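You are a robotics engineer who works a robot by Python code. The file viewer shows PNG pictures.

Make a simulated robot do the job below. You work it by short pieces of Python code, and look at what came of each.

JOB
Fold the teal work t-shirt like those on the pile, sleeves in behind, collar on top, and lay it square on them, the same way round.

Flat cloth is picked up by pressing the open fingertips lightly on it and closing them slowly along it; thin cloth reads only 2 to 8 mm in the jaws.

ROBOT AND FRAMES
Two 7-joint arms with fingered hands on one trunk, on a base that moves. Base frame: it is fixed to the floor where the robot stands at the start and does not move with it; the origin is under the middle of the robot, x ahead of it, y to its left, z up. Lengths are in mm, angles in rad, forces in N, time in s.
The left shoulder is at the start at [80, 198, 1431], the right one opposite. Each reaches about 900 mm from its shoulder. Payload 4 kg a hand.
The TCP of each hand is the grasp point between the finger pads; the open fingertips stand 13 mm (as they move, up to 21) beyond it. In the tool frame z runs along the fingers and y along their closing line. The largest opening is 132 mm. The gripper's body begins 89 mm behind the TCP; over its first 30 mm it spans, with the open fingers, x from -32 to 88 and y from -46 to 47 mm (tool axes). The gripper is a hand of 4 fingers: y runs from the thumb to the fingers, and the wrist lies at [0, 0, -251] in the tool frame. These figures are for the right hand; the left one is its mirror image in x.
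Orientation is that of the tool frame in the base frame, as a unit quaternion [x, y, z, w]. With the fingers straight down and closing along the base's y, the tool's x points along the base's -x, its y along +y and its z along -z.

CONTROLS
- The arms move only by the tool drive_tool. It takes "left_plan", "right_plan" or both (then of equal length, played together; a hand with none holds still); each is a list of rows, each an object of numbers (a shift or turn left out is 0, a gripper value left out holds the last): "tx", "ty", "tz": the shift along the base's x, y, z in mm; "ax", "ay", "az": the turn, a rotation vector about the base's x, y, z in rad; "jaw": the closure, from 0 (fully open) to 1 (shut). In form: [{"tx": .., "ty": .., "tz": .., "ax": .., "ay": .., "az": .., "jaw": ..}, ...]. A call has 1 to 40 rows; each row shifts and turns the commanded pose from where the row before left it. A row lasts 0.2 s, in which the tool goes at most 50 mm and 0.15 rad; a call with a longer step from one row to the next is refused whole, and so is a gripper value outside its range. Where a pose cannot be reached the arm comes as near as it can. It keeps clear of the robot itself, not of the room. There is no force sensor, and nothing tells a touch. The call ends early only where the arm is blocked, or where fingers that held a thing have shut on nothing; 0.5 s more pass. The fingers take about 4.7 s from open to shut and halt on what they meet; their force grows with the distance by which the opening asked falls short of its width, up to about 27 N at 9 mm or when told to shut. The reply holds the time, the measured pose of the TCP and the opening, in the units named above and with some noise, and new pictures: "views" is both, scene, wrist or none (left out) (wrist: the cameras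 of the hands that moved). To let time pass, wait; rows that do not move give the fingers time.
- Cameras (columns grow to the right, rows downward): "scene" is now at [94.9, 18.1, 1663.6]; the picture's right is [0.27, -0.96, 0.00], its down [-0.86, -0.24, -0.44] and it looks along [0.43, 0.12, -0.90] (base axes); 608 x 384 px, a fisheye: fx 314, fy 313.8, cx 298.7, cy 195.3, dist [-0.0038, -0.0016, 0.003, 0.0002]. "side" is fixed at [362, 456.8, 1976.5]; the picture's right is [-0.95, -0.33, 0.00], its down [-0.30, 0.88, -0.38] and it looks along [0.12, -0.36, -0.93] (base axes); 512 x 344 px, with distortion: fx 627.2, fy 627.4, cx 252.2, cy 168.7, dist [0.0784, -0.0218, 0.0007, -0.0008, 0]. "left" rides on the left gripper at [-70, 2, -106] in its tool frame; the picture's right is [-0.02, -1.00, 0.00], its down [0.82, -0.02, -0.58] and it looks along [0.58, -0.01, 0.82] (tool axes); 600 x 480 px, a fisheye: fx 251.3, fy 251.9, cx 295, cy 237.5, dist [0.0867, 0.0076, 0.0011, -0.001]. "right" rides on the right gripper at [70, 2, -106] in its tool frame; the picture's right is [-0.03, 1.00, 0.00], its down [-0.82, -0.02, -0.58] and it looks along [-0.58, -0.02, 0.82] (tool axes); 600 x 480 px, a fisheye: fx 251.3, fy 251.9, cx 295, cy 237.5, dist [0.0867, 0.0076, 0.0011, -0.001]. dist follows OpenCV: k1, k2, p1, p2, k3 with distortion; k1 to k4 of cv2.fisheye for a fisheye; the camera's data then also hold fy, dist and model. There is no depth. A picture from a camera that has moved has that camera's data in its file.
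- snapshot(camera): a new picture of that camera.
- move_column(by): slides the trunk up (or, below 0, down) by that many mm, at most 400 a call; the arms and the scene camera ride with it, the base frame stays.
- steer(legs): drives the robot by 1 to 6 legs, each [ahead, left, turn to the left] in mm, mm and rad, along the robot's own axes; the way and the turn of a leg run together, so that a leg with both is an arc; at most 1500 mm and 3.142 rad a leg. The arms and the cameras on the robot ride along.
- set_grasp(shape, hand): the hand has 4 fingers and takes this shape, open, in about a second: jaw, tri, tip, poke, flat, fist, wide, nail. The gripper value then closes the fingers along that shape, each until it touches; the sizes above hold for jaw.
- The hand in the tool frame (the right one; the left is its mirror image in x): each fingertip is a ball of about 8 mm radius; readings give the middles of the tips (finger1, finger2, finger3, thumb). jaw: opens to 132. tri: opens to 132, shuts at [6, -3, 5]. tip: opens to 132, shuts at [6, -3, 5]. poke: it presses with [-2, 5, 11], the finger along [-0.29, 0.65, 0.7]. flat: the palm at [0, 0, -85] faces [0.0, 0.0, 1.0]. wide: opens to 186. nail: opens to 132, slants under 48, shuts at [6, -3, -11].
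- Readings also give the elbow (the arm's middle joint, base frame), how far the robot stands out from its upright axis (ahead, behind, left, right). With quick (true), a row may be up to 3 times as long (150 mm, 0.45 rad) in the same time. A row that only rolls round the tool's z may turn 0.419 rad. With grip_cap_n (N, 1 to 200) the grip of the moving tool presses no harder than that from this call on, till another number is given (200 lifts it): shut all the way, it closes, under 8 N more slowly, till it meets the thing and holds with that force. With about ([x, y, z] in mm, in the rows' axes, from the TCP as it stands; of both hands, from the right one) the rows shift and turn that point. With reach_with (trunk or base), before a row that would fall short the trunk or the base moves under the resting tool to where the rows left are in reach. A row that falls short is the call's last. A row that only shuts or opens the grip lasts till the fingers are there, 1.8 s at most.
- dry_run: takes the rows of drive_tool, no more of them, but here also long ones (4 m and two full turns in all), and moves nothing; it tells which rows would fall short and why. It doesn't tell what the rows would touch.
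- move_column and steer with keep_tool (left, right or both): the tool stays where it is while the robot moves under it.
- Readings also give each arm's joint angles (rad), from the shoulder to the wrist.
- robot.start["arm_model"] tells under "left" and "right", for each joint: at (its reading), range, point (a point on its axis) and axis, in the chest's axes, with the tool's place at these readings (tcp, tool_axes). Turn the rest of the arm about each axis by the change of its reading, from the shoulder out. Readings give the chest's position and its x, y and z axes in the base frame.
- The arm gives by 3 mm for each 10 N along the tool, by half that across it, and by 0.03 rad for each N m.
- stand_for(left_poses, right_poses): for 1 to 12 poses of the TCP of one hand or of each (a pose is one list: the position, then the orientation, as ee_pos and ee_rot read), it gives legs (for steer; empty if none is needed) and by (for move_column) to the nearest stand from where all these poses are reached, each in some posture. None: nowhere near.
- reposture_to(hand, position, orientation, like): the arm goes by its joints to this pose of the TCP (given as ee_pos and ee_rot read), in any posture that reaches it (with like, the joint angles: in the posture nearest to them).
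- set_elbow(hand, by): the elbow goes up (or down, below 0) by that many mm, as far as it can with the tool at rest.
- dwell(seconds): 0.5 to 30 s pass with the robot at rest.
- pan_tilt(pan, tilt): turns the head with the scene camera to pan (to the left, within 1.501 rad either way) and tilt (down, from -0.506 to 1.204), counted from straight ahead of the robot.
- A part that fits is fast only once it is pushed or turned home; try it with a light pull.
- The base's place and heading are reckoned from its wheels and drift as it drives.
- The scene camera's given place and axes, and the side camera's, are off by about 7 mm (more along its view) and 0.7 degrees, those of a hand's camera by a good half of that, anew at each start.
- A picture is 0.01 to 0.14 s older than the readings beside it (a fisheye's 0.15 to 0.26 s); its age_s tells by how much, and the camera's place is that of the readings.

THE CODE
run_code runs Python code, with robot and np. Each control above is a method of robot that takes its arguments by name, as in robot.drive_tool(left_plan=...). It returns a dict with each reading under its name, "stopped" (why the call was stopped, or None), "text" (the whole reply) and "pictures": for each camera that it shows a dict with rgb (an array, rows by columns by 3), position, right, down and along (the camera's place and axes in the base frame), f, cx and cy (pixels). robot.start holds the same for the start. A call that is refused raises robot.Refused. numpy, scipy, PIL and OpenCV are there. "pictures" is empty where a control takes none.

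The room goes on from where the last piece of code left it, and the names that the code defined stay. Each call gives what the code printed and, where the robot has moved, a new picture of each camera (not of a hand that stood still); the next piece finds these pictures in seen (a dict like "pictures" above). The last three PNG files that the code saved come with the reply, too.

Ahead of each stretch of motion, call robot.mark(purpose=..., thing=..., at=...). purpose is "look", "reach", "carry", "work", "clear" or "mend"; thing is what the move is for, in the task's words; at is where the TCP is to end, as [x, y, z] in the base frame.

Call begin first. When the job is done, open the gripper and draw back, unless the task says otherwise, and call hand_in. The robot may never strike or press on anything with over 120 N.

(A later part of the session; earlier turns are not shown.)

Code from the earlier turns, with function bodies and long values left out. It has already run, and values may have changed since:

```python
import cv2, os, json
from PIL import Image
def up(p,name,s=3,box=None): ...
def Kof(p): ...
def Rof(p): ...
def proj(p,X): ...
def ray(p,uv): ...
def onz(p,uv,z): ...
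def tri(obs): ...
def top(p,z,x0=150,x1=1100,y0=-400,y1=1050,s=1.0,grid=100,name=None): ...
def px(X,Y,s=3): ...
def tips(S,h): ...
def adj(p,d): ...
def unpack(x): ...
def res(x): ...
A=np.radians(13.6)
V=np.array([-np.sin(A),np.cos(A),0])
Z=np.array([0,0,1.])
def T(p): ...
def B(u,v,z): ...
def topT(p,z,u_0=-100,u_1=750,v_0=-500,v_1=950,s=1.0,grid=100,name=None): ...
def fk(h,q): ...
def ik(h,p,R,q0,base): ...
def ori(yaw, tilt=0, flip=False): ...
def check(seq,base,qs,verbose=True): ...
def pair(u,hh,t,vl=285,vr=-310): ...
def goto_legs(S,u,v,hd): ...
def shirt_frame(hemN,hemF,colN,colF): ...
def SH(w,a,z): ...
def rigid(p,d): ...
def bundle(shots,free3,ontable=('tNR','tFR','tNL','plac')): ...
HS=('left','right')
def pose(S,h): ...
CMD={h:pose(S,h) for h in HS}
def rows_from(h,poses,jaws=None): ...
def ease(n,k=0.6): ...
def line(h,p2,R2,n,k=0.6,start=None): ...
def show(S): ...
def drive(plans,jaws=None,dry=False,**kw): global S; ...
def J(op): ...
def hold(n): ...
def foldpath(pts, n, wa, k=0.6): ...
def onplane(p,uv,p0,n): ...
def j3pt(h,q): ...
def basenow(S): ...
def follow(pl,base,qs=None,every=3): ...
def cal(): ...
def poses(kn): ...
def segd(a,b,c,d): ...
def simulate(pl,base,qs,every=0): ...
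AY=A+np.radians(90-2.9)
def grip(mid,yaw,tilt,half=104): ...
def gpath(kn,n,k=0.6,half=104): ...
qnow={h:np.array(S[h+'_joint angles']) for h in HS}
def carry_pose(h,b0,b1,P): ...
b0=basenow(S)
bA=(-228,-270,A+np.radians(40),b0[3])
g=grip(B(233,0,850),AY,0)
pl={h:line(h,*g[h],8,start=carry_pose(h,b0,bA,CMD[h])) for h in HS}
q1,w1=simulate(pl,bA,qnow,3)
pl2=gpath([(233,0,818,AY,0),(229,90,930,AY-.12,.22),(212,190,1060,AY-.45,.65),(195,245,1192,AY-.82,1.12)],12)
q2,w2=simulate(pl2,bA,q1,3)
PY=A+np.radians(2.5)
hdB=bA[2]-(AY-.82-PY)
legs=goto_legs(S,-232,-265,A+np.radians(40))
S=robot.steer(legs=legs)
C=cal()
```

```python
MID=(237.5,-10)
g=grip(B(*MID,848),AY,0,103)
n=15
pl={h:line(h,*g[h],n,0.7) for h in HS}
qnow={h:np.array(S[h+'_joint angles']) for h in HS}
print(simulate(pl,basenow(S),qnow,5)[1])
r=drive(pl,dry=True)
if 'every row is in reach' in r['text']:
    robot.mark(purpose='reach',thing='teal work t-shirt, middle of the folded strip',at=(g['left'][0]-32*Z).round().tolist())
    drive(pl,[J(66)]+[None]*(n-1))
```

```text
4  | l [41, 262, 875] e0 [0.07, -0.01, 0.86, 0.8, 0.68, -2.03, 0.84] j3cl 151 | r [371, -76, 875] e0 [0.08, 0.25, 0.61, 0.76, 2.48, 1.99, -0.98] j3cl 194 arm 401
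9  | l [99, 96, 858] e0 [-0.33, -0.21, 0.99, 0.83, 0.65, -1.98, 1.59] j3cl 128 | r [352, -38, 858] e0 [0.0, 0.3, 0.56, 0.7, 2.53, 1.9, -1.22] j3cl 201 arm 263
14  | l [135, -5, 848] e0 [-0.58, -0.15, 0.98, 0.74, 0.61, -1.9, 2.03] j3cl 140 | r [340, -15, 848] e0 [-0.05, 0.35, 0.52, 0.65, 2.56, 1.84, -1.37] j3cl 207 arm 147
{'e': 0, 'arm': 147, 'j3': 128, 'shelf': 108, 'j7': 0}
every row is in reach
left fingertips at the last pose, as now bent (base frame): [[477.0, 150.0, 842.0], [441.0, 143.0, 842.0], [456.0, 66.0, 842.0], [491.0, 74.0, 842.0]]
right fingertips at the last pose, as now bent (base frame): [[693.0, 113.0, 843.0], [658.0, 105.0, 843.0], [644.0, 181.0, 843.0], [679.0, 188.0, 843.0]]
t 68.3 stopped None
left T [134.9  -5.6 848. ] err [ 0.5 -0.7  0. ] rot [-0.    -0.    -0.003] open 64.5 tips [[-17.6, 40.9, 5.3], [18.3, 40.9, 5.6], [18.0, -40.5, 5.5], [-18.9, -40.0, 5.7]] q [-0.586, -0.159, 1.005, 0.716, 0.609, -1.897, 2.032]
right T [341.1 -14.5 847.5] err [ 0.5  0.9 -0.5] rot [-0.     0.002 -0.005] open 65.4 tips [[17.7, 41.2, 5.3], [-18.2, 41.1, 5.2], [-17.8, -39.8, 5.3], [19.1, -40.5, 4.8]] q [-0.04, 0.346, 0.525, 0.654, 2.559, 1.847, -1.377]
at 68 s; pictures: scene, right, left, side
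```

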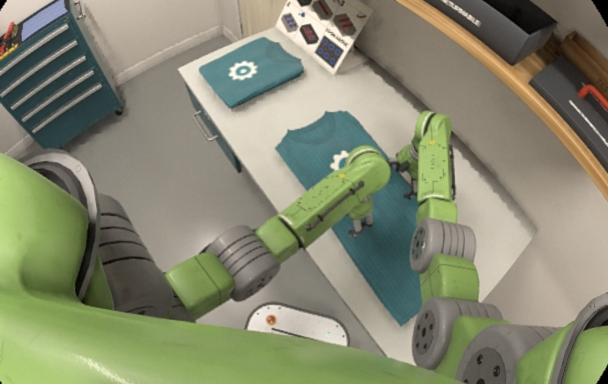

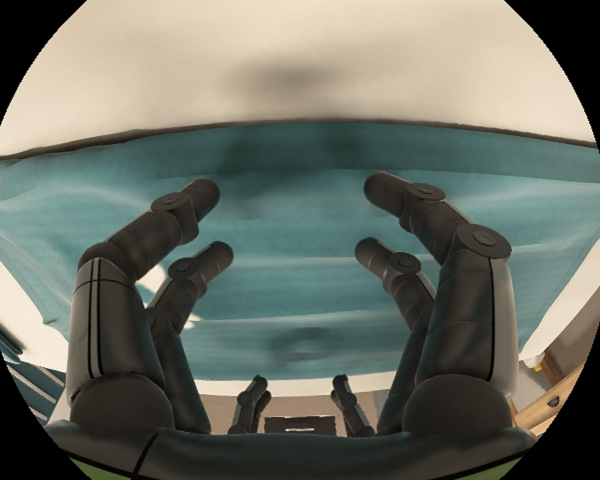

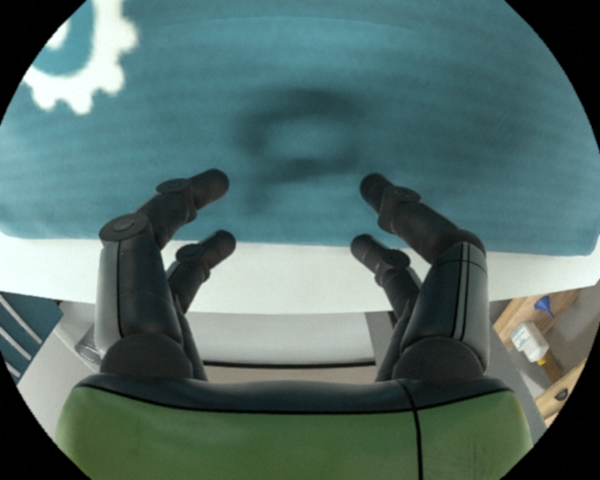

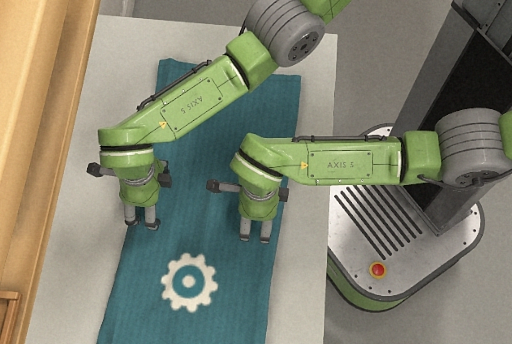

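```python
C=cal(); P8=dict(seen); ims=[]
for h in HS:
    im=cv2.resize(C[h]['rgb'],None,fx=1.5,fy=1.5,interpolation=cv2.INTER_CUBIC)
    for t in tips(S,h):
        t=t.copy(); t[2]=806; uv=(proj(C[h],t)+.5)*1.5; cv2.circle(im,(int(uv[0]),int(uv[1])),5,(255,0,0),-1)
    ims.append(im)
Image.fromarray(np.hstack(ims)).save('t1.png')
print('near edge',T(onz(C['left'],(295,245),805)).round(),'far edge',T(onz(C['right'],(295,123),804)).round())
topT(C['scene'],828,-100,500,450,950,2,50,'t2.png')
```

```text
near edge [ 88.  -4. 805.] far edge [384. -17. 804.]
at 68 s; pictures: t1.png, t2.png
```

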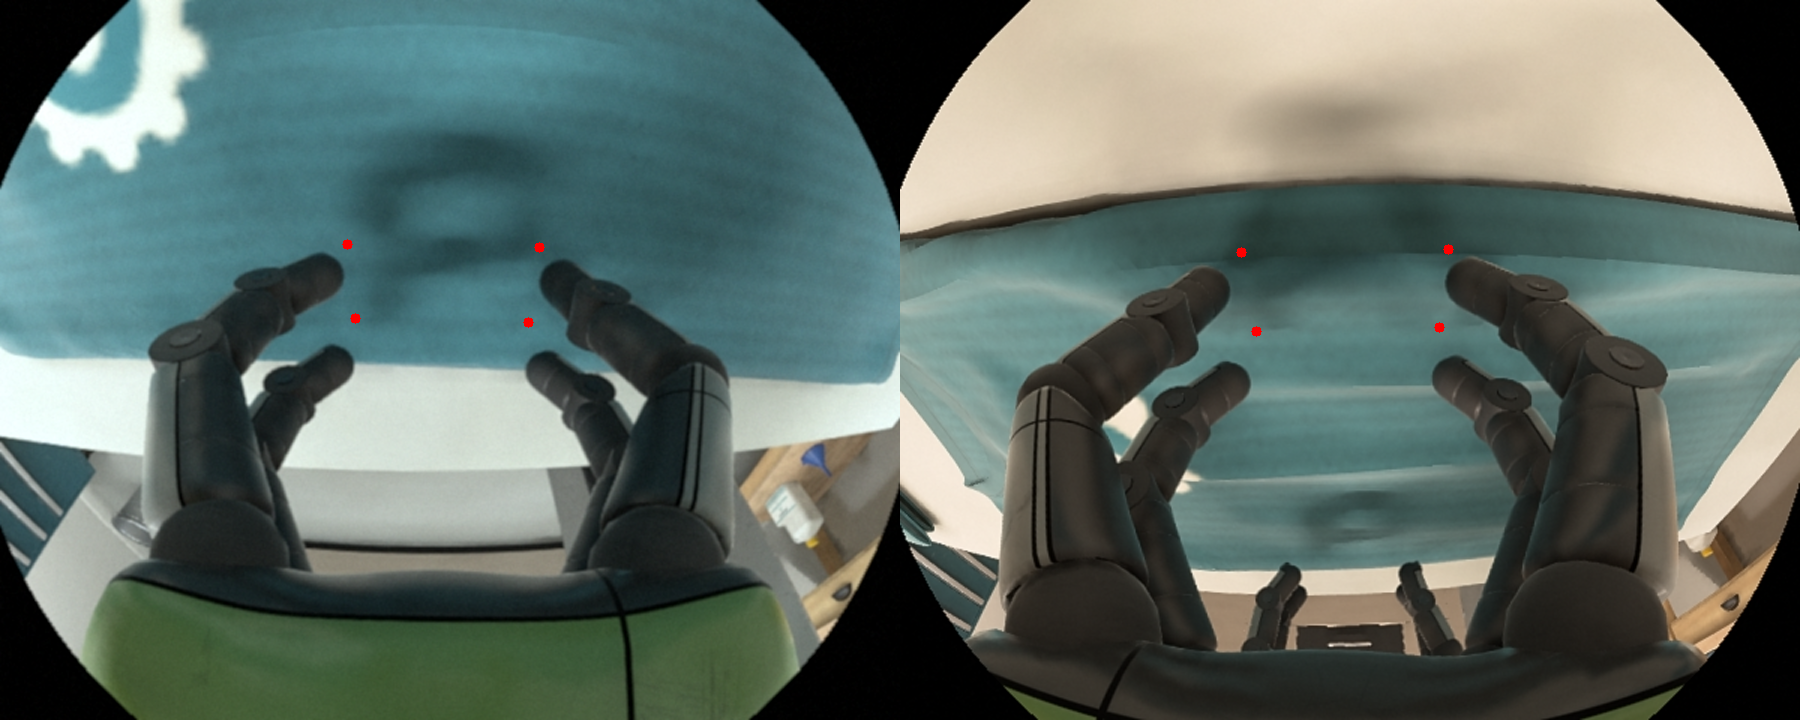

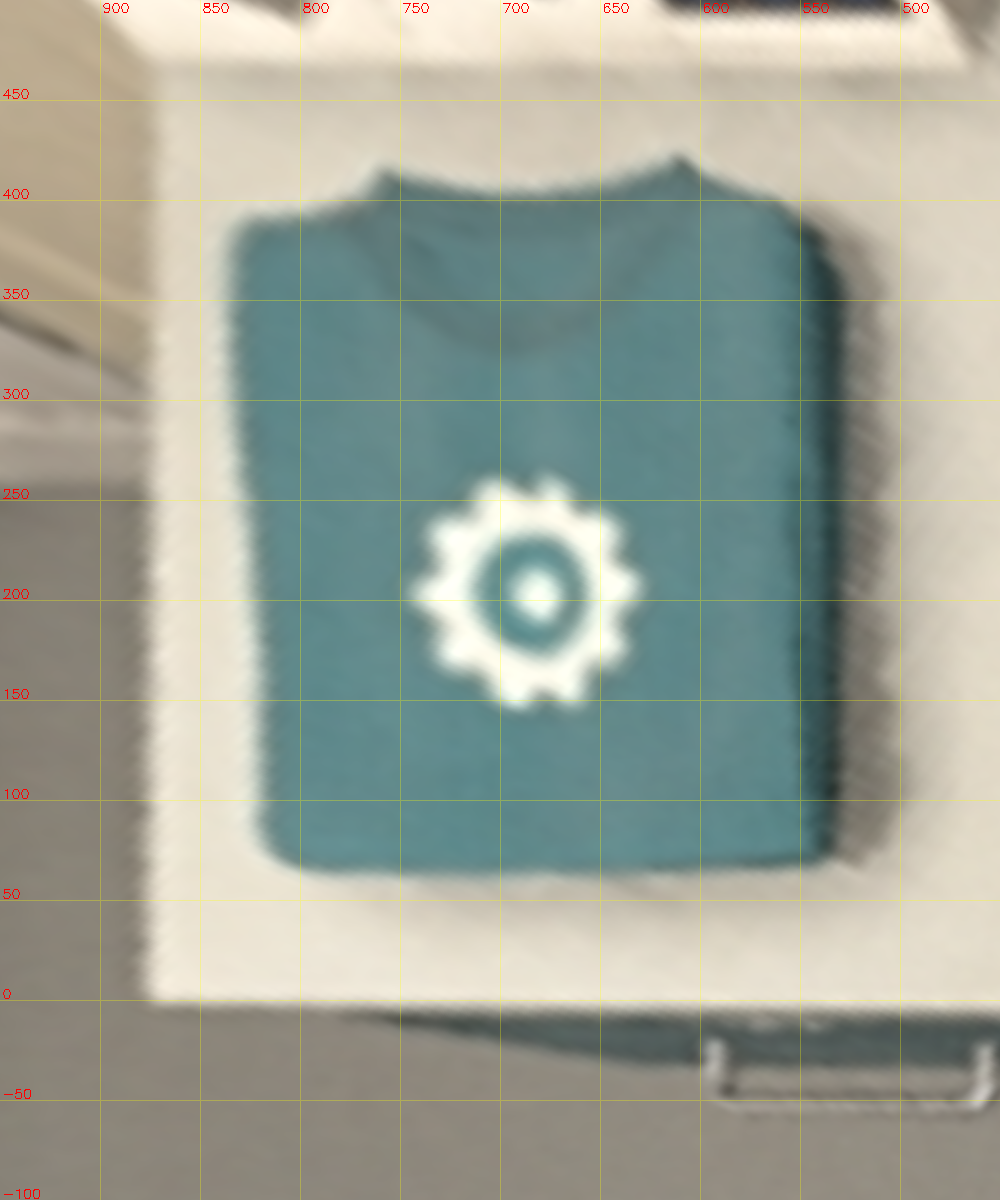

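```python
MID=(236,-10)
g=grip(B(*MID,813.8),AY,0,103)
drive({h:line(h,*g[h],6,0.9) for h in HS})
errs=[pose(S,h)[0][2]-CMD[h][0][2] for h in HS]; ok=all(1.8<e<6 for e in errs) and not S['stopped']; print(ok)
if ok:
    drive(hold(14),list(np.linspace(J(66),1,14)[1:])+[1])
```

```text
t 70.0 stopped None
left T [133.9  -4.7 817.7] err [0.7 0.3 3.9] rot [ 0.004 -0.002 -0.003] open 65.1 tips [[-18.1, 41.1, 5.1], [17.6, 41.3, 4.4], [18.1, -40.9, 5.3], [-18.9, -40.0, 5.7]] q [-0.585, -0.108, 0.911, 0.684, 0.553, -1.789, 1.977]
right T [339.3 -14.5 818. ] err [0.3 0.8 4.2] rot [-0.002 -0.004 -0.005] open 65.4 tips [[17.7, 41.2, 5.3], [-18.2, 41.1, 5.2], [-17.8, -39.8, 5.3], [19.1, -40.5, 4.8]] q [-0.044, 0.41, 0.415, 0.609, 2.611, 1.719, -1.312]
True
t 76.3 stopped None
left T [133.4  -5.2 815.6] err [ 0.4 -0.3  1.8] rot [-0.002 -0.002 -0.003] open 15.2 tips [[-17.4, 10.5, 2.0], [17.5, 10.2, 3.3], [18.3, -10.8, 2.7], [-17.8, -11.6, 2.5]] q [-0.583, -0.11, 0.909, 0.684, 0.557, -1.785, 1.974]
right T [339.  -14.7 816.1] err [-0.   0.5  2.3] rot [ 0.002  0.    -0.005] open 15.8 tips [[17.5, 9.6, 1.5], [-17.3, 9.5, 3.9], [-18.1, -9.1, 1.2], [17.2, -11.1, 2.7]] q [-0.042, 0.403, 0.415, 0.613, 2.616, 1.717, -1.314]
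at 76 s; pictures: scene, right, left, side
```

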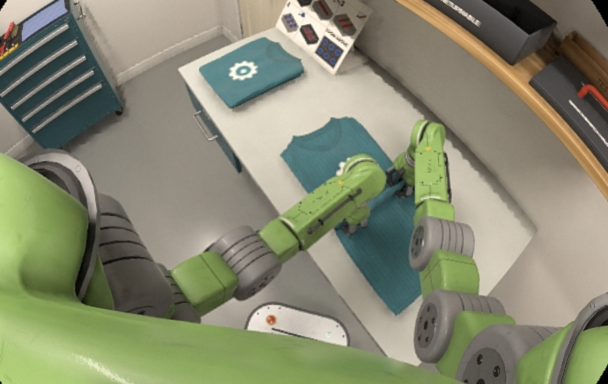

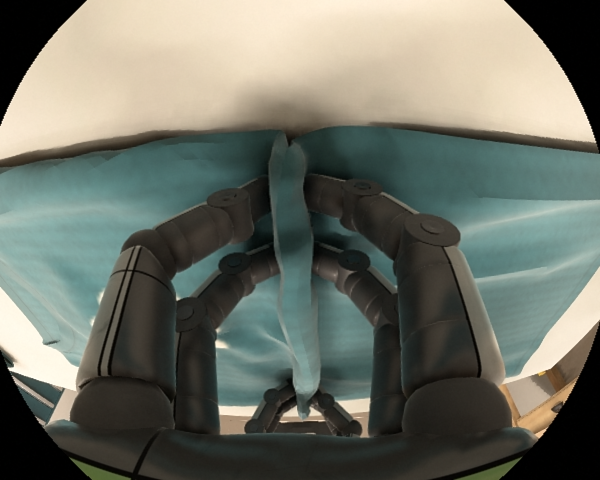

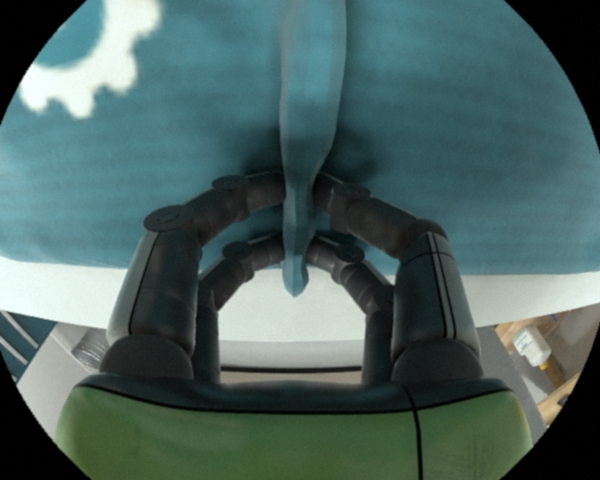

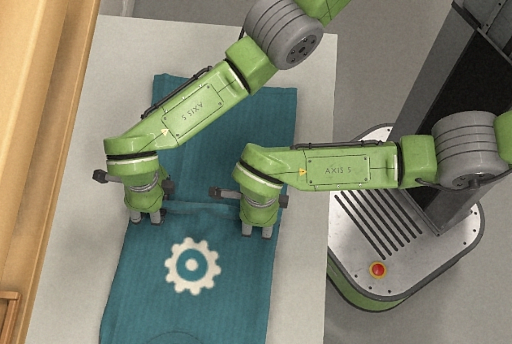

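```python
HD=S['robot x, y, heading'][2]
pl=gpath([(236,-10,813.8,AY,0),(236,5,845,AY-.01,.03),(233,72,920,AY-.08,.2),(220,138,1045,AY-.36,.62),(203,172,1190,HD,1.1)],28,0.6,103)
qnow={h:np.array(S[h+'_joint angles']) for h in HS}
qq,w=simulate(pl,basenow(S),qnow,7); print(w)
r=drive(pl,dry=True)
if 'every row is in reach' in r['text'] and w['shelf']>20 and w['j3']>55:
    robot.mark(purpose='work',thing='teal work t-shirt, folded in half with the hem behind the collar',at=pl['left'][-1][0].round().tolist())
    drive(pl)
```

```text
6  | l [133, 43, 879] e0 [-0.52, -0.19, 1.07, 0.76, 0.56, -1.98, 1.97] j3cl 135 | r [338, 26, 879] e0 [-0.08, 0.37, 0.54, 0.69, 2.62, 1.85, -1.32] j3cl 210 arm 154
13  | l [127, 139, 987] e0 [-0.45, -0.31, 1.21, 1.0, 0.34, -2.08, 1.71] j3cl 124 | r [326, 86, 987] e0 [-0.11, 0.19, 0.72, 1.0, 2.75, 1.87, -1.09] j3cl 182 arm 180
20  | l [128, 216, 1111] e0 [-0.34, -0.49, 1.21, 1.44, 0.08, -1.73, 1.04] j3cl 106 | r [297, 99, 1111] e0 [-0.23, -0.12, 0.84, 1.51, 2.68, 1.67, -0.55] j3cl 137 arm 206
27  | l [138, 252, 1190] e0 [-0.12, -0.52, 1.17, 1.63, 0.29, -1.41, 0.5] j3cl 88 | r [268, 92, 1190] e0 [-0.47, -0.21, 0.87, 1.7, 2.24, 1.59, -0.13] j3cl 132 arm 206
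{'e': 0, 'arm': 150, 'j3': 88, 'shelf': 33, 'j7': 0}
every row is in reach
left fingertips at the last pose, as now bent (base frame): [[428.0, 353.0, 1198.0], [400.0, 375.0, 1197.0], [394.0, 368.0, 1178.0], [422.0, 346.0, 1178.0]]
right fingertips at the last pose, as now bent (base frame): [[585.0, 221.0, 1180.0], [557.0, 243.0, 1179.0], [561.0, 249.0, 1197.0], [591.0, 229.0, 1198.0]]
t 82.5 stopped None
left T [ 138.2  252.7 1189.6] err [-0.3  0.4 -0.4] rot [-0.001 -0.001  0.001] open 13.6 tips [[-18.4, 12.4, 3.6], [17.7, 11.8, 3.8], [18.0, -7.6, 2.2], [-18.8, -8.0, 1.3]] q [-0.129, -0.518, 1.18, 1.63, 0.284, -1.417, 0.508]
right T [ 266.9   92.9 1190. ] err [-1.   0.9  0. ] rot [-0.002  0.002  0.002] open 14.6 tips [[17.6, 7.4, 1.2], [-18.1, 9.3, 2.0], [-17.9, -10.2, 2.7], [16.2, -12.1, 3.6]] q [-0.469, -0.248, 0.927, 1.676, 2.244, 1.581, -0.129]
at 83 s; pictures: scene, right, left, side
```

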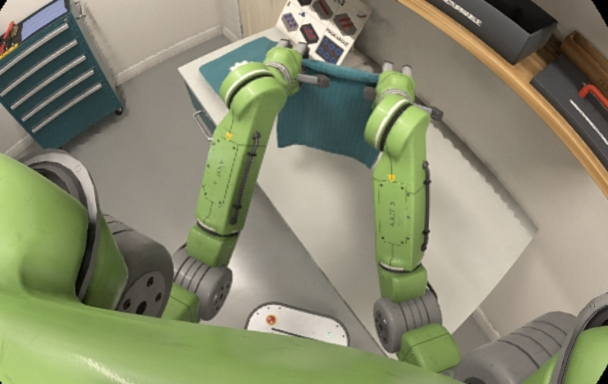

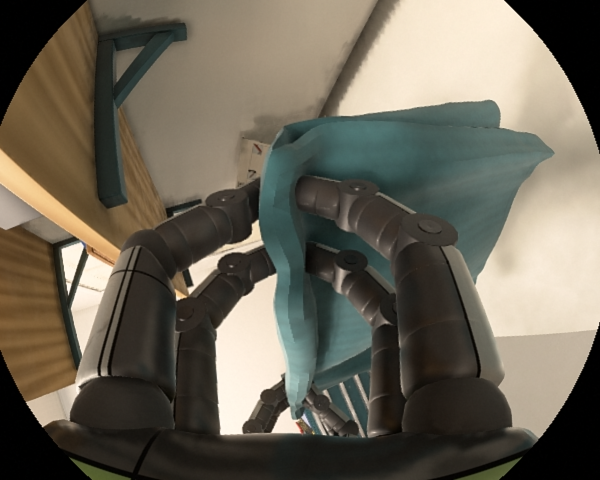

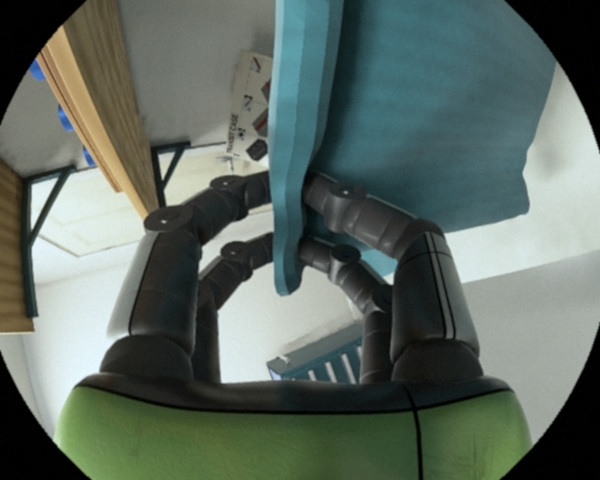

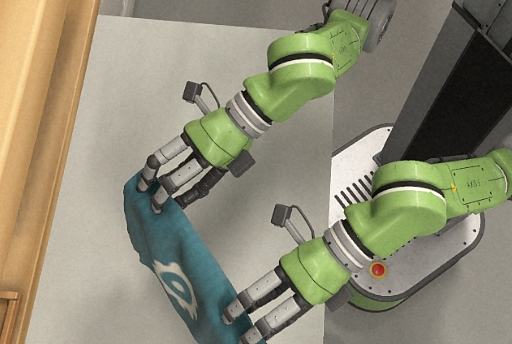

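```python
C=cal(); P9=dict(seen)
up(seen['right'],'r.png',4,(60,0,300,330)); up(seen['left'],'l.png',4,(100,80,300,260)); up(seen['scene'],'s.png',6,(240,40,420,190))
for z in (1318,1295):
    print(z,[T(onz(C['right'],uv,z)).round().tolist() for uv in [(104,207),(125,204),(98,38),(115,45),(178,298),(189,296),(167,208)]],[T(onz(C['left'],uv,z)).round().tolist() for uv in [(152,148),(158,155),(160,205),(166,205)]])
r=tri([(C['right'],(553,153)),(C['scene'],(372,168))]); print('hem R',T(r[0]).round(),r[1])
r=tri([(C['left'],(528,212)),(C['scene'],(279,147))]); print('hem L',T(r[0]).round(),r[1])
```

```text
1318 [[382.0, 220.0, 1318.0], [428.0, 303.0, 1318.0], [670.0, 202.0, 1318.0], [822.0, 303.0, 1318.0], [325.0, 573.0, 1318.0], [356.0, 820.0, 1318.0], [713.0, 894.0, 1318.0]] [[740.0, 935.0, 1318.0], [887.0, 1179.0, 1318.0], [489.0, 905.0, 1318.0], [606.0, 1153.0, 1318.0]]
1295 [[343.0, 156.0, 1295.0], [376.0, 216.0, 1295.0], [552.0, 143.0, 1295.0], [663.0, 217.0, 1295.0], [302.0, 413.0, 1295.0], [324.0, 593.0, 1295.0], [584.0, 647.0, 1295.0]] [[551.0, 697.0, 1295.0], [654.0, 869.0, 1295.0], [375.0, 677.0, 1295.0], [457.0, 850.0, 1295.0]]
hem R [258.  54. 904.] [2.3, 2.3]
hem L [ 88. 255. 902.] [0.2, 0.2]
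at 83 s; pictures: r.png, l.png, s.png
```

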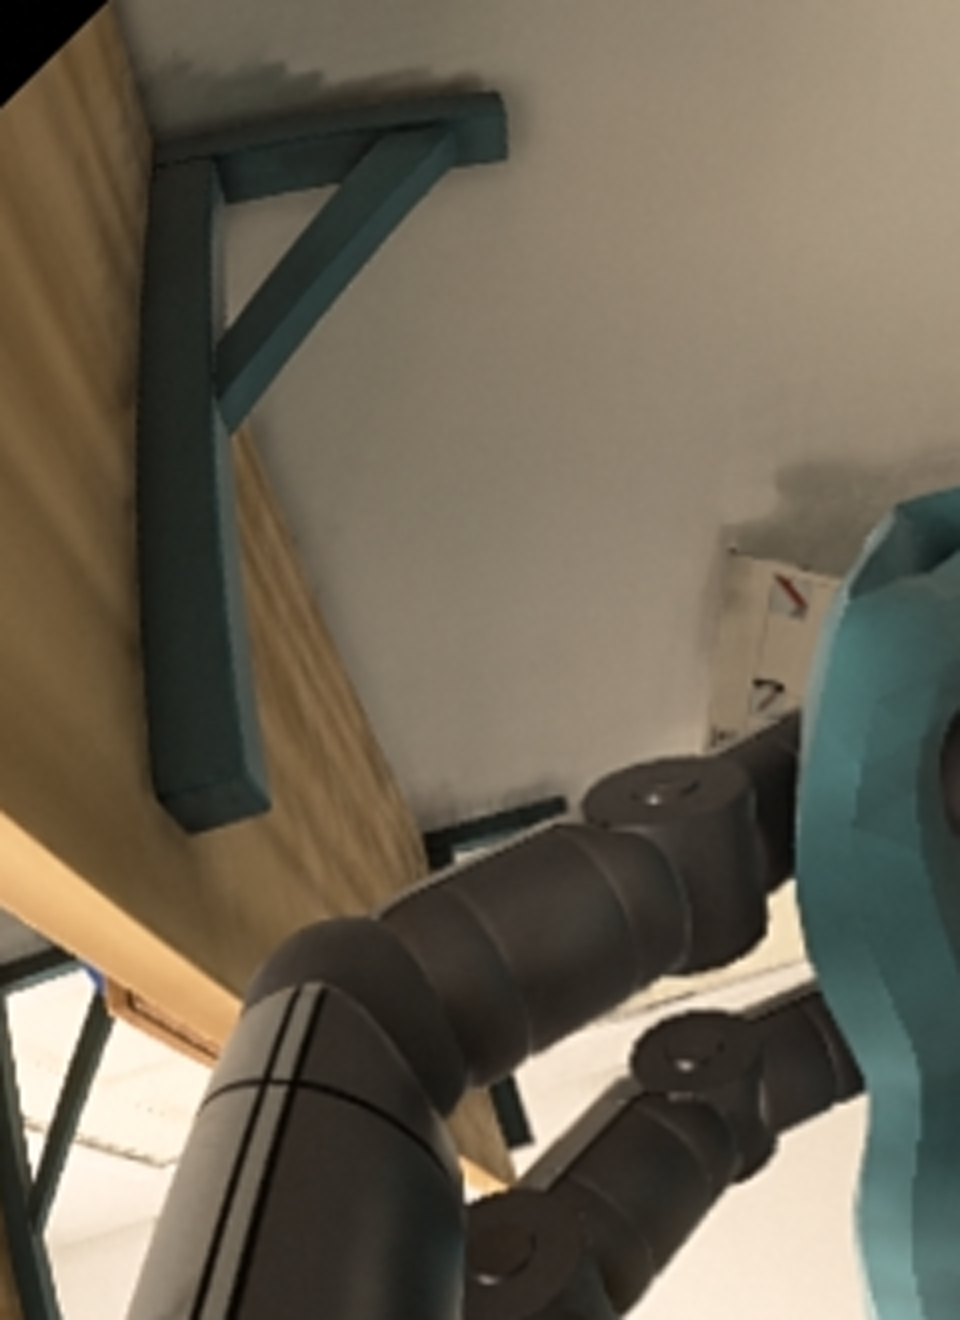

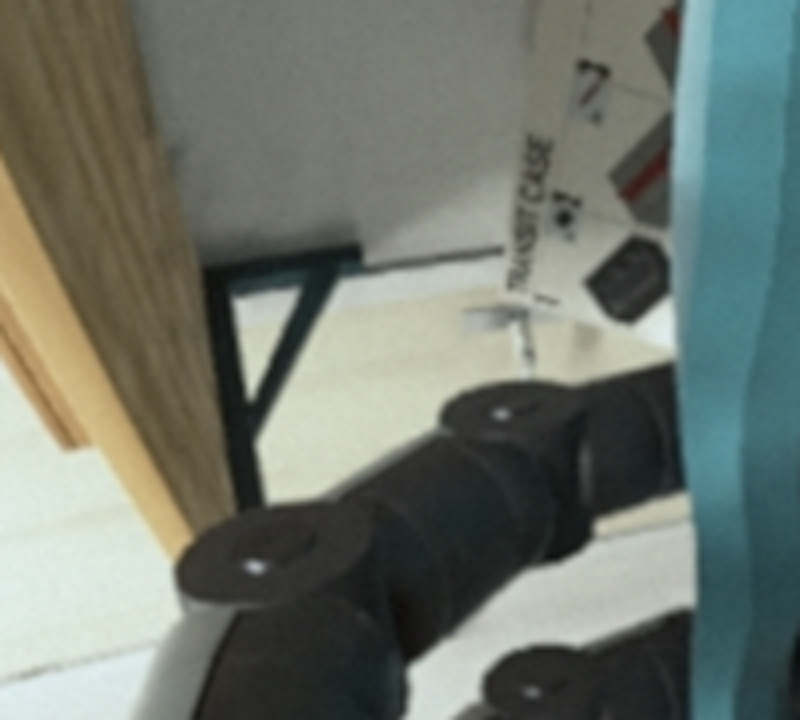

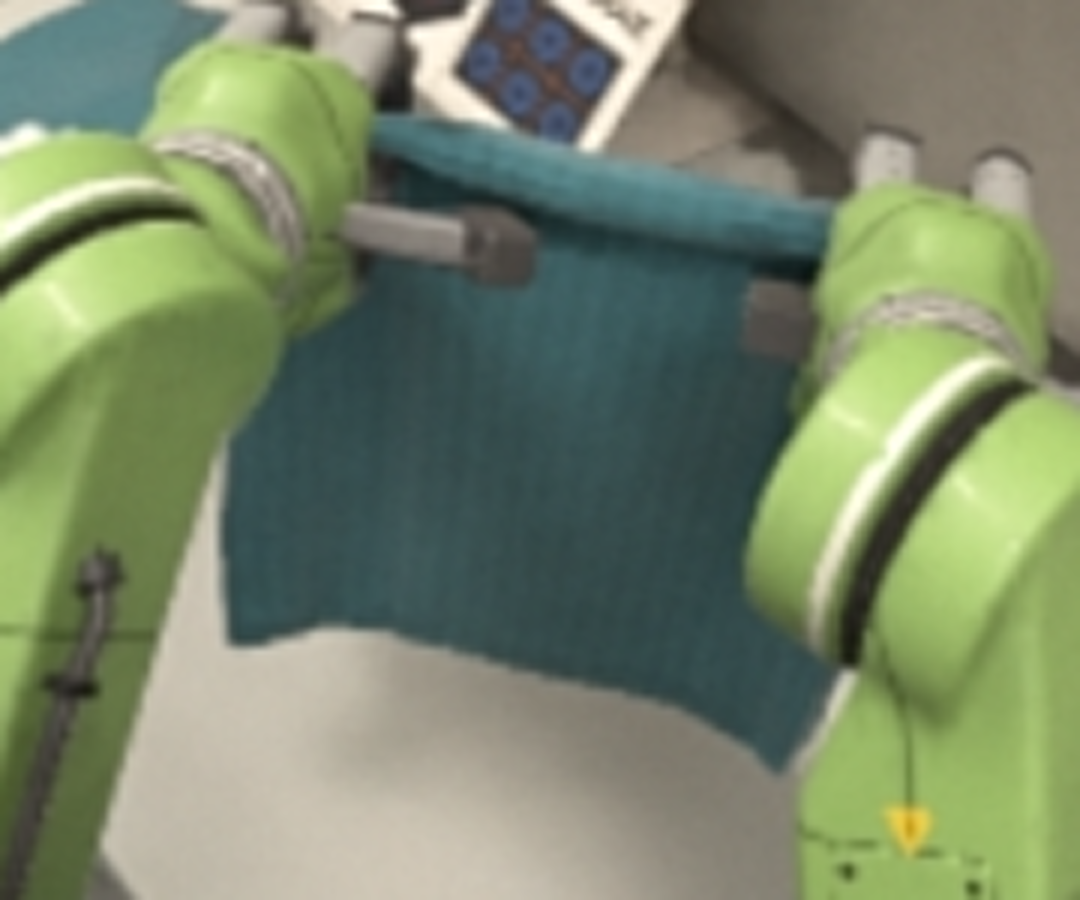

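```python
bA=basenow(S); qnow={h:np.array(S[h+'_joint angles']) for h in HS}
PY=A+np.radians(2.2)
def vc(u): return 683+(u-240)*np.tan(PY-A)
for bu,bv in [(-330,610),(-330,660)]:
    bB=(bu,bv,PY,bA[3]); st={h:carry_pose(h,bA,bB,CMD[h]) for h in HS}; m=T((st['left'][0]+st['right'][0])/2); print('mid at B',m.round())
    pl3=gpath([(*m,PY,1.1),(450,vc(450),1160,PY,1.1),(375,vc(375),1085,PY,1.0),(205,vc(205),950,PY,.65),(92,vc(92),853,PY,.35),(65,vc(65),858,PY,.25)],15,half=103)
    q3,w3=simulate(pl3,bB,qnow,5); print(w3)
```

```text
mid at B [ 269.  690. 1190.]
4  | l [445, 794, 1156] e0 [-0.09, 0.17, 0.86, 1.0, 0.2, -1.1, 0.4] j3cl 179 | r [453, 588, 1156] e0 [-0.3, 0.34, 0.61, 1.11, 2.51, 1.17, -0.01] j3cl 200 arm 206
9  | l [214, 785, 961] e0 [-0.14, -0.56, 0.98, 1.43, 0.3, -1.39, 0.54] j3cl 86 | r [222, 579, 961] e0 [-0.44, -0.32, 0.71, 1.52, 2.41, 1.54, -0.03] j3cl 123 arm 206
14  | l [61, 779, 858] e0 [-0.17, -0.79, 1.02, 1.42, 0.47, -1.68, 0.68] j3cl 78 | r [69, 573, 858] e0 [-0.52, -0.52, 0.73, 1.53, 2.43, 1.85, -0.08] j3cl 119 arm 206
{'e': 0, 'arm': 206, 'j3': 78, 'shelf': 33, 'j7': 0}
mid at B [ 269.  740. 1190.]
4  | l [446, 794, 1158] e0 [-0.19, 0.2, 0.85, 0.98, 0.09, -1.11, 0.51] j3cl 182 | r [454, 588, 1158] e0 [-0.2, 0.29, 0.64, 1.16, 2.61, 1.18, -0.12] j3cl 195 arm 206
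9  | l [216, 785, 962] e0 [-0.29, -0.52, 0.98, 1.39, 0.21, -1.42, 0.7] j3cl 100 | r [224, 579, 962] e0 [-0.3, -0.38, 0.73, 1.58, 2.51, 1.51, -0.15] j3cl 111 arm 206
14  | l [61, 779, 858] e0 [-0.35, -0.76, 1.02, 1.39, 0.43, -1.7, 0.87] j3cl 100 | r [69, 573, 858] e0 [-0.36, -0.6, 0.74, 1.59, 2.48, 1.82, -0.21] j3cl 104 arm 206
{'e': 0, 'arm': 206, 'j3': 98, 'shelf': 32, 'j7': 0}
at 83 s; pictures: none, as the robot has not moved
```

```python
legs=goto_legs(S,-330,610,PY); print(legs)
robot.mark(purpose='carry',thing='folded teal work t-shirt, to the pile',at=B(269,793,1190).round().tolist())
S=robot.steer(legs=legs)
for h in HS: CMD[h]=pose(S,h)
show(S); print(S['robot x, y, heading'],basenow(S))
```

```text
[[213.43446026198654, 855.277515159678, -0.639237978184896]]
t 88.3 stopped None
left T [ 280.5  772.9 1189.3] err [0. 0. 0.] rot [0. 0. 0.] open 13.6 tips [[-18.2, 10.7, 4.2], [17.7, 11.8, 3.8], [18.0, -7.6, 2.2], [-18.8, -8.0, 1.3]] q [-0.129, -0.518, 1.18, 1.63, 0.284, -1.414, 0.508]
right T [ 286.6  567.5 1189.6] err [0. 0. 0.] rot [0. 0. 0.] open 14.6 tips [[17.6, 7.4, 1.2], [-18.1, 9.3, 2.0], [-17.9, -10.2, 2.7], [16.2, -12.1, 3.6]] q [-0.468, -0.248, 0.925, 1.676, 2.244, 1.58, -0.129]
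[-110.0, 582.0, 0.269] (np.float64(-316.15096024937975), np.float64(593.5927315616232), 0.269, np.float64(1386.5))
at 88 s; pictures: scene, right, left, side
```

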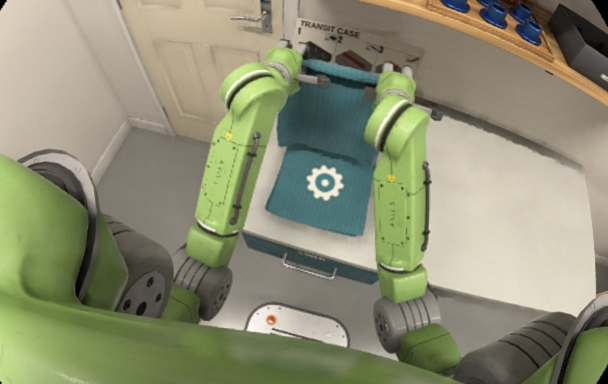

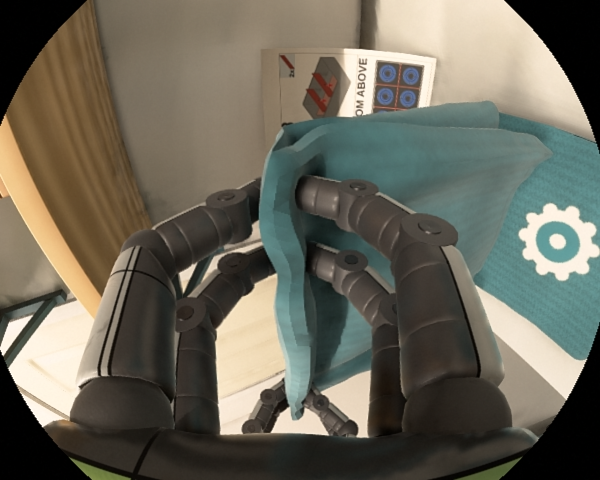

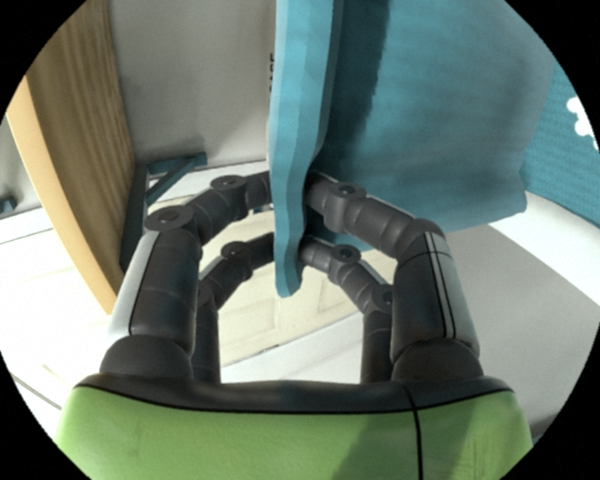

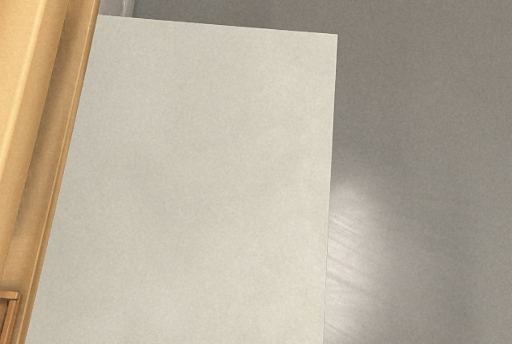

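```python
C=cal(); P10=dict(seen)
ims=[topT(C[c],828,-60,520,480,920,1.35,50) for c in('scene','right','left')]
Image.fromarray(np.hstack(ims)).save('t1.png')
topT(C['scene'],800,-100,750,-500,950,1.1,50,'t2.png')
up(seen['scene'],'s.png',6,(230,10,430,290))
r=tri([(C['scene'],(324.5,182.5)),(C['right'],(558,242))]); print('logo',T(r[0]).round(),r[1])
print('card corner',T(onz(C['right'],(437,58),800)).round())
for nm,c,uv in [('collar half shoulder R','right',(495,101))]:
    for z in (860,880): print(nm,z,T(onz(C[c],uv,z)).round())
```

```text
logo [212. 658. 828.] [0.8, 0.8]
card corner [502. 461. 800.]
collar half shoulder R 860 [356. 512. 860.]
collar half shoulder R 880 [348. 511. 880.]
at 88 s; pictures: t1.png, t2.png, s.png
```

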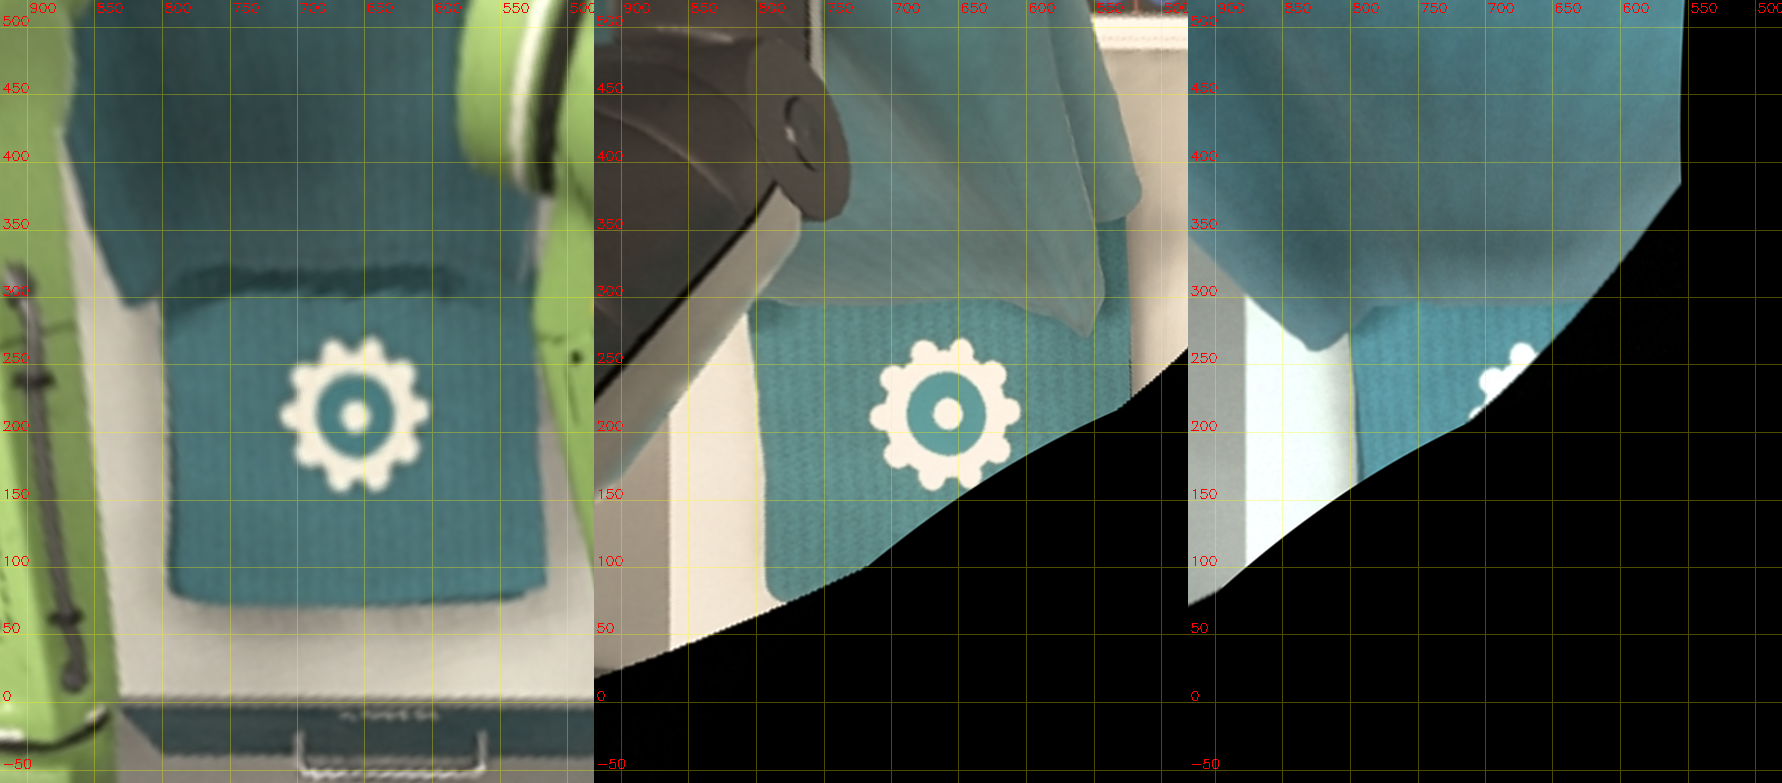

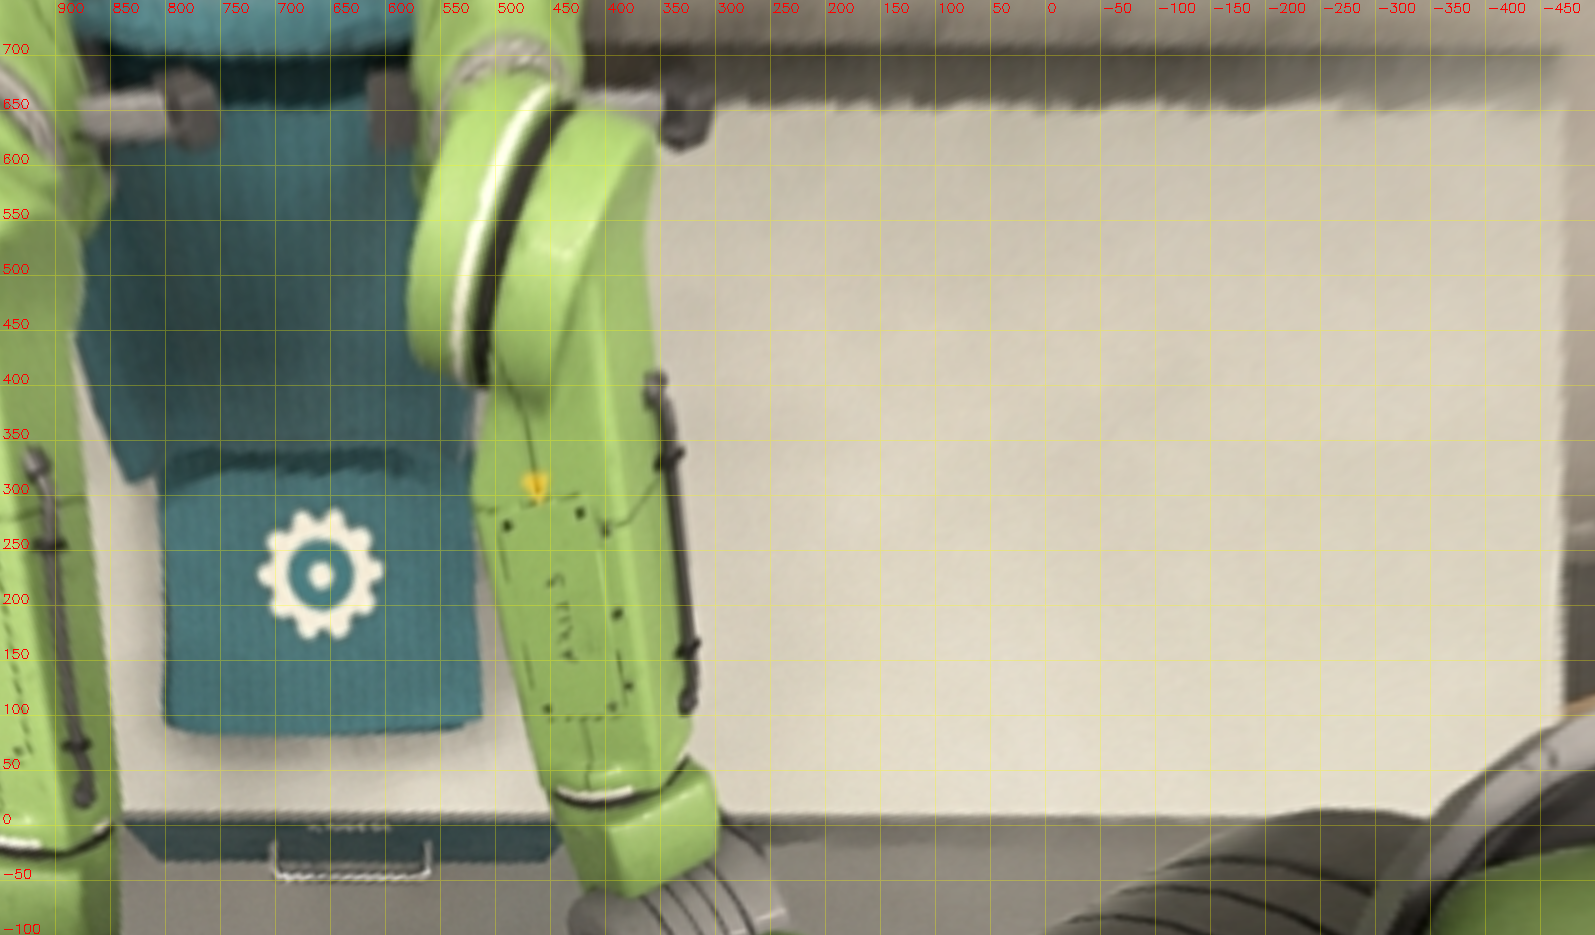

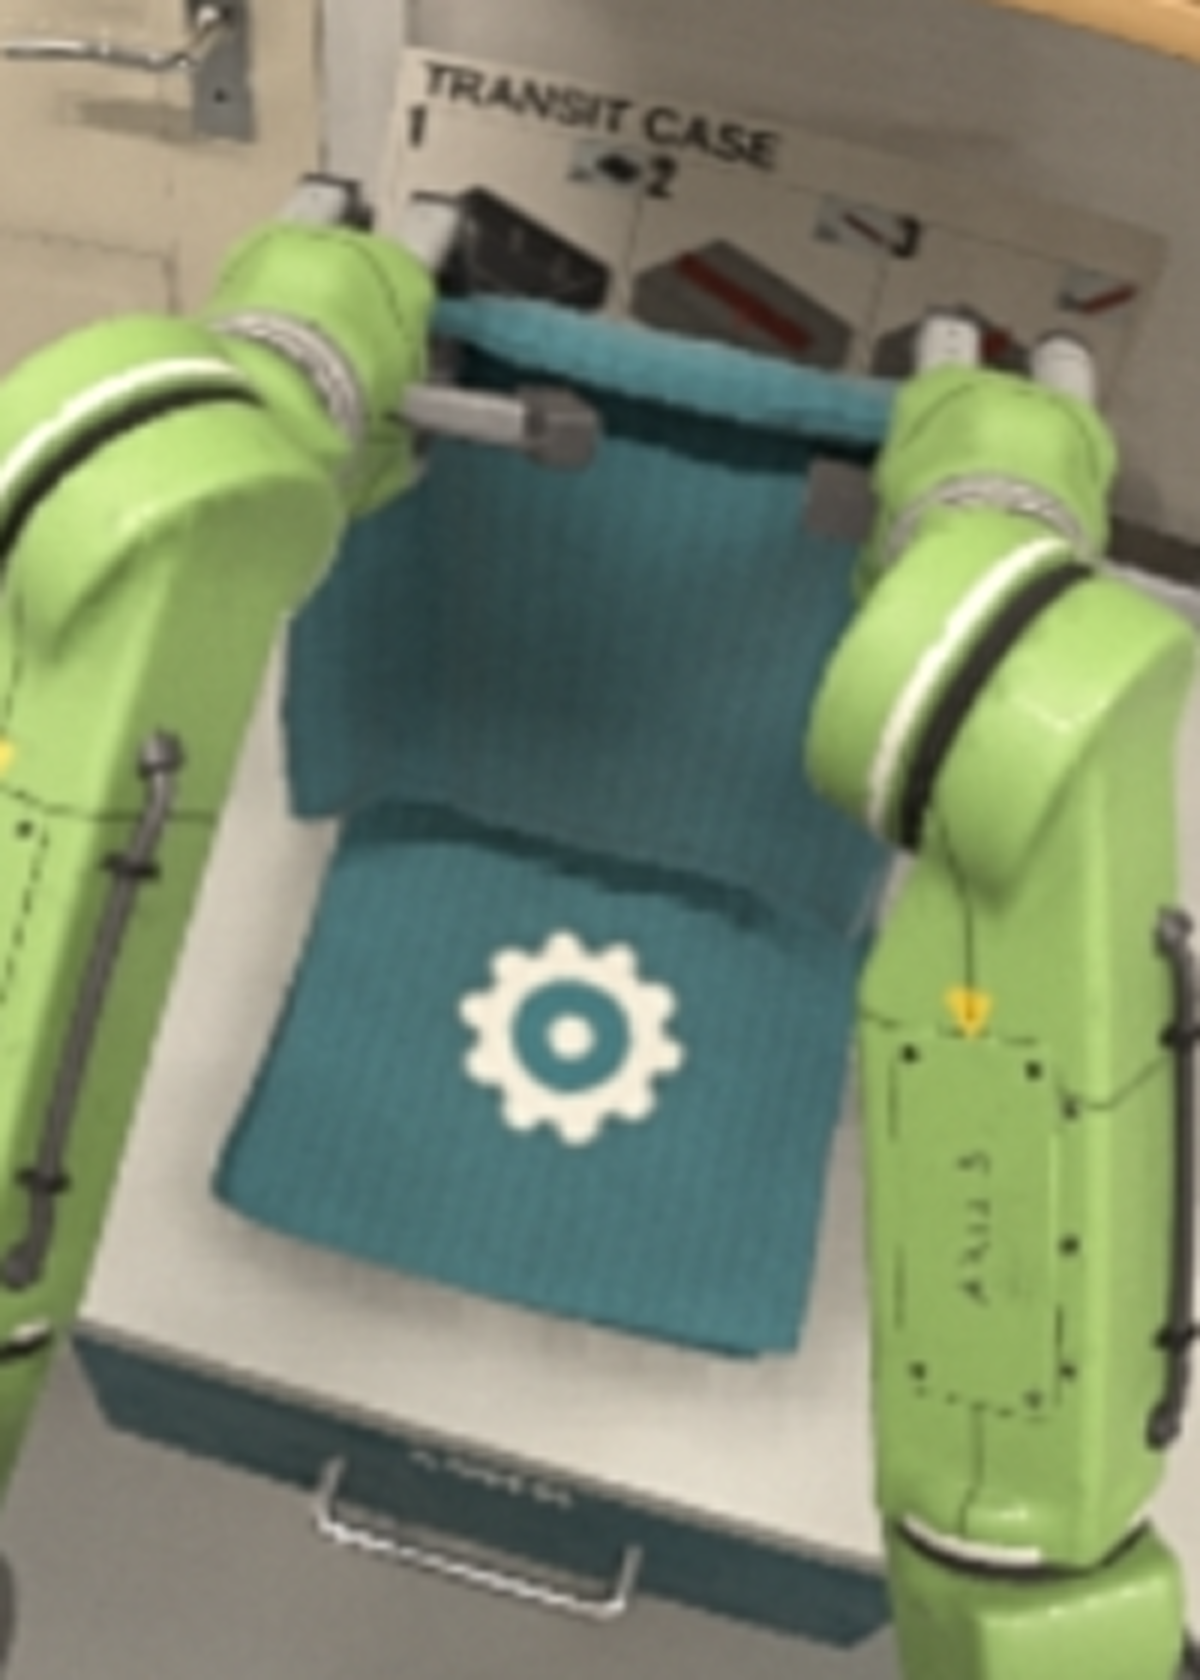

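```python
print('card top',T(onplane(C['right'],(262,49),B(0,461,0),V)).round())
PY=A+np.radians(2.3)
def vc(u): return 655.5+(u-90)*np.tan(PY-A)
m=T((CMD['left'][0]+CMD['right'][0])/2); y0=S['robot x, y, heading'][2]
pl=gpath([(*m,y0,1.1),(385,vc(385),1183,PY,1.1),(450,vc(450),1162,PY,1.1)],13,0.9,103)
qnow={h:np.array(S[h+'_joint angles']) for h in HS}; print(simulate(pl,basenow(S),qnow)[1])
r=drive(pl,dry=True)
if 'every row is in reach' in r['text']:
    robot.mark(purpose='carry',thing='folded teal work t-shirt, onto the pile',at=B(105,vc(105)+103,851).round().tolist())
    drive(pl)
```

```text
card top [ 660.  461. 1062.]
{'e': 0, 'arm': 206, 'j3': 89, 'shelf': 35, 'j7': 0}
every row is in reach
left fingertips at the last pose, as now bent (base frame): [[599.0, 921.0, 1170.0], [589.0, 955.0, 1171.0], [579.0, 952.0, 1154.0], [589.0, 917.0, 1154.0]]
right fingertips at the last pose, as now bent (base frame): [[645.0, 720.0, 1155.0], [635.0, 754.0, 1153.0], [644.0, 757.0, 1170.0], [655.0, 724.0, 1171.0]]
t 92.7 stopped None
left T [ 445.7  772.2 1162.1] err [ 0.  -0.7  0.1] rot [-0.001 -0.005  0.004] open 13.6 tips [[-18.2, 10.7, 4.2], [17.7, 11.8, 3.8], [18.0, -7.6, 2.2], [-18.8, -8.0, 1.3]] q [-0.101, 0.098, 0.93, 1.038, 0.187, -1.131, 0.426]
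right T [ 454.1  566.5 1162.2] err [ 0.1 -0.5  0.2] rot [ 0.001 -0.005  0.002] open 14.6 tips [[17.6, 7.4, 1.2], [-18.1, 9.3, 2.0], [-17.9, -10.2, 2.7], [16.2, -12.1, 3.6]] q [-0.298, 0.281, 0.651, 1.168, 2.505, 1.211, -0.04]
at 93 s; pictures: scene, right, left, side
```

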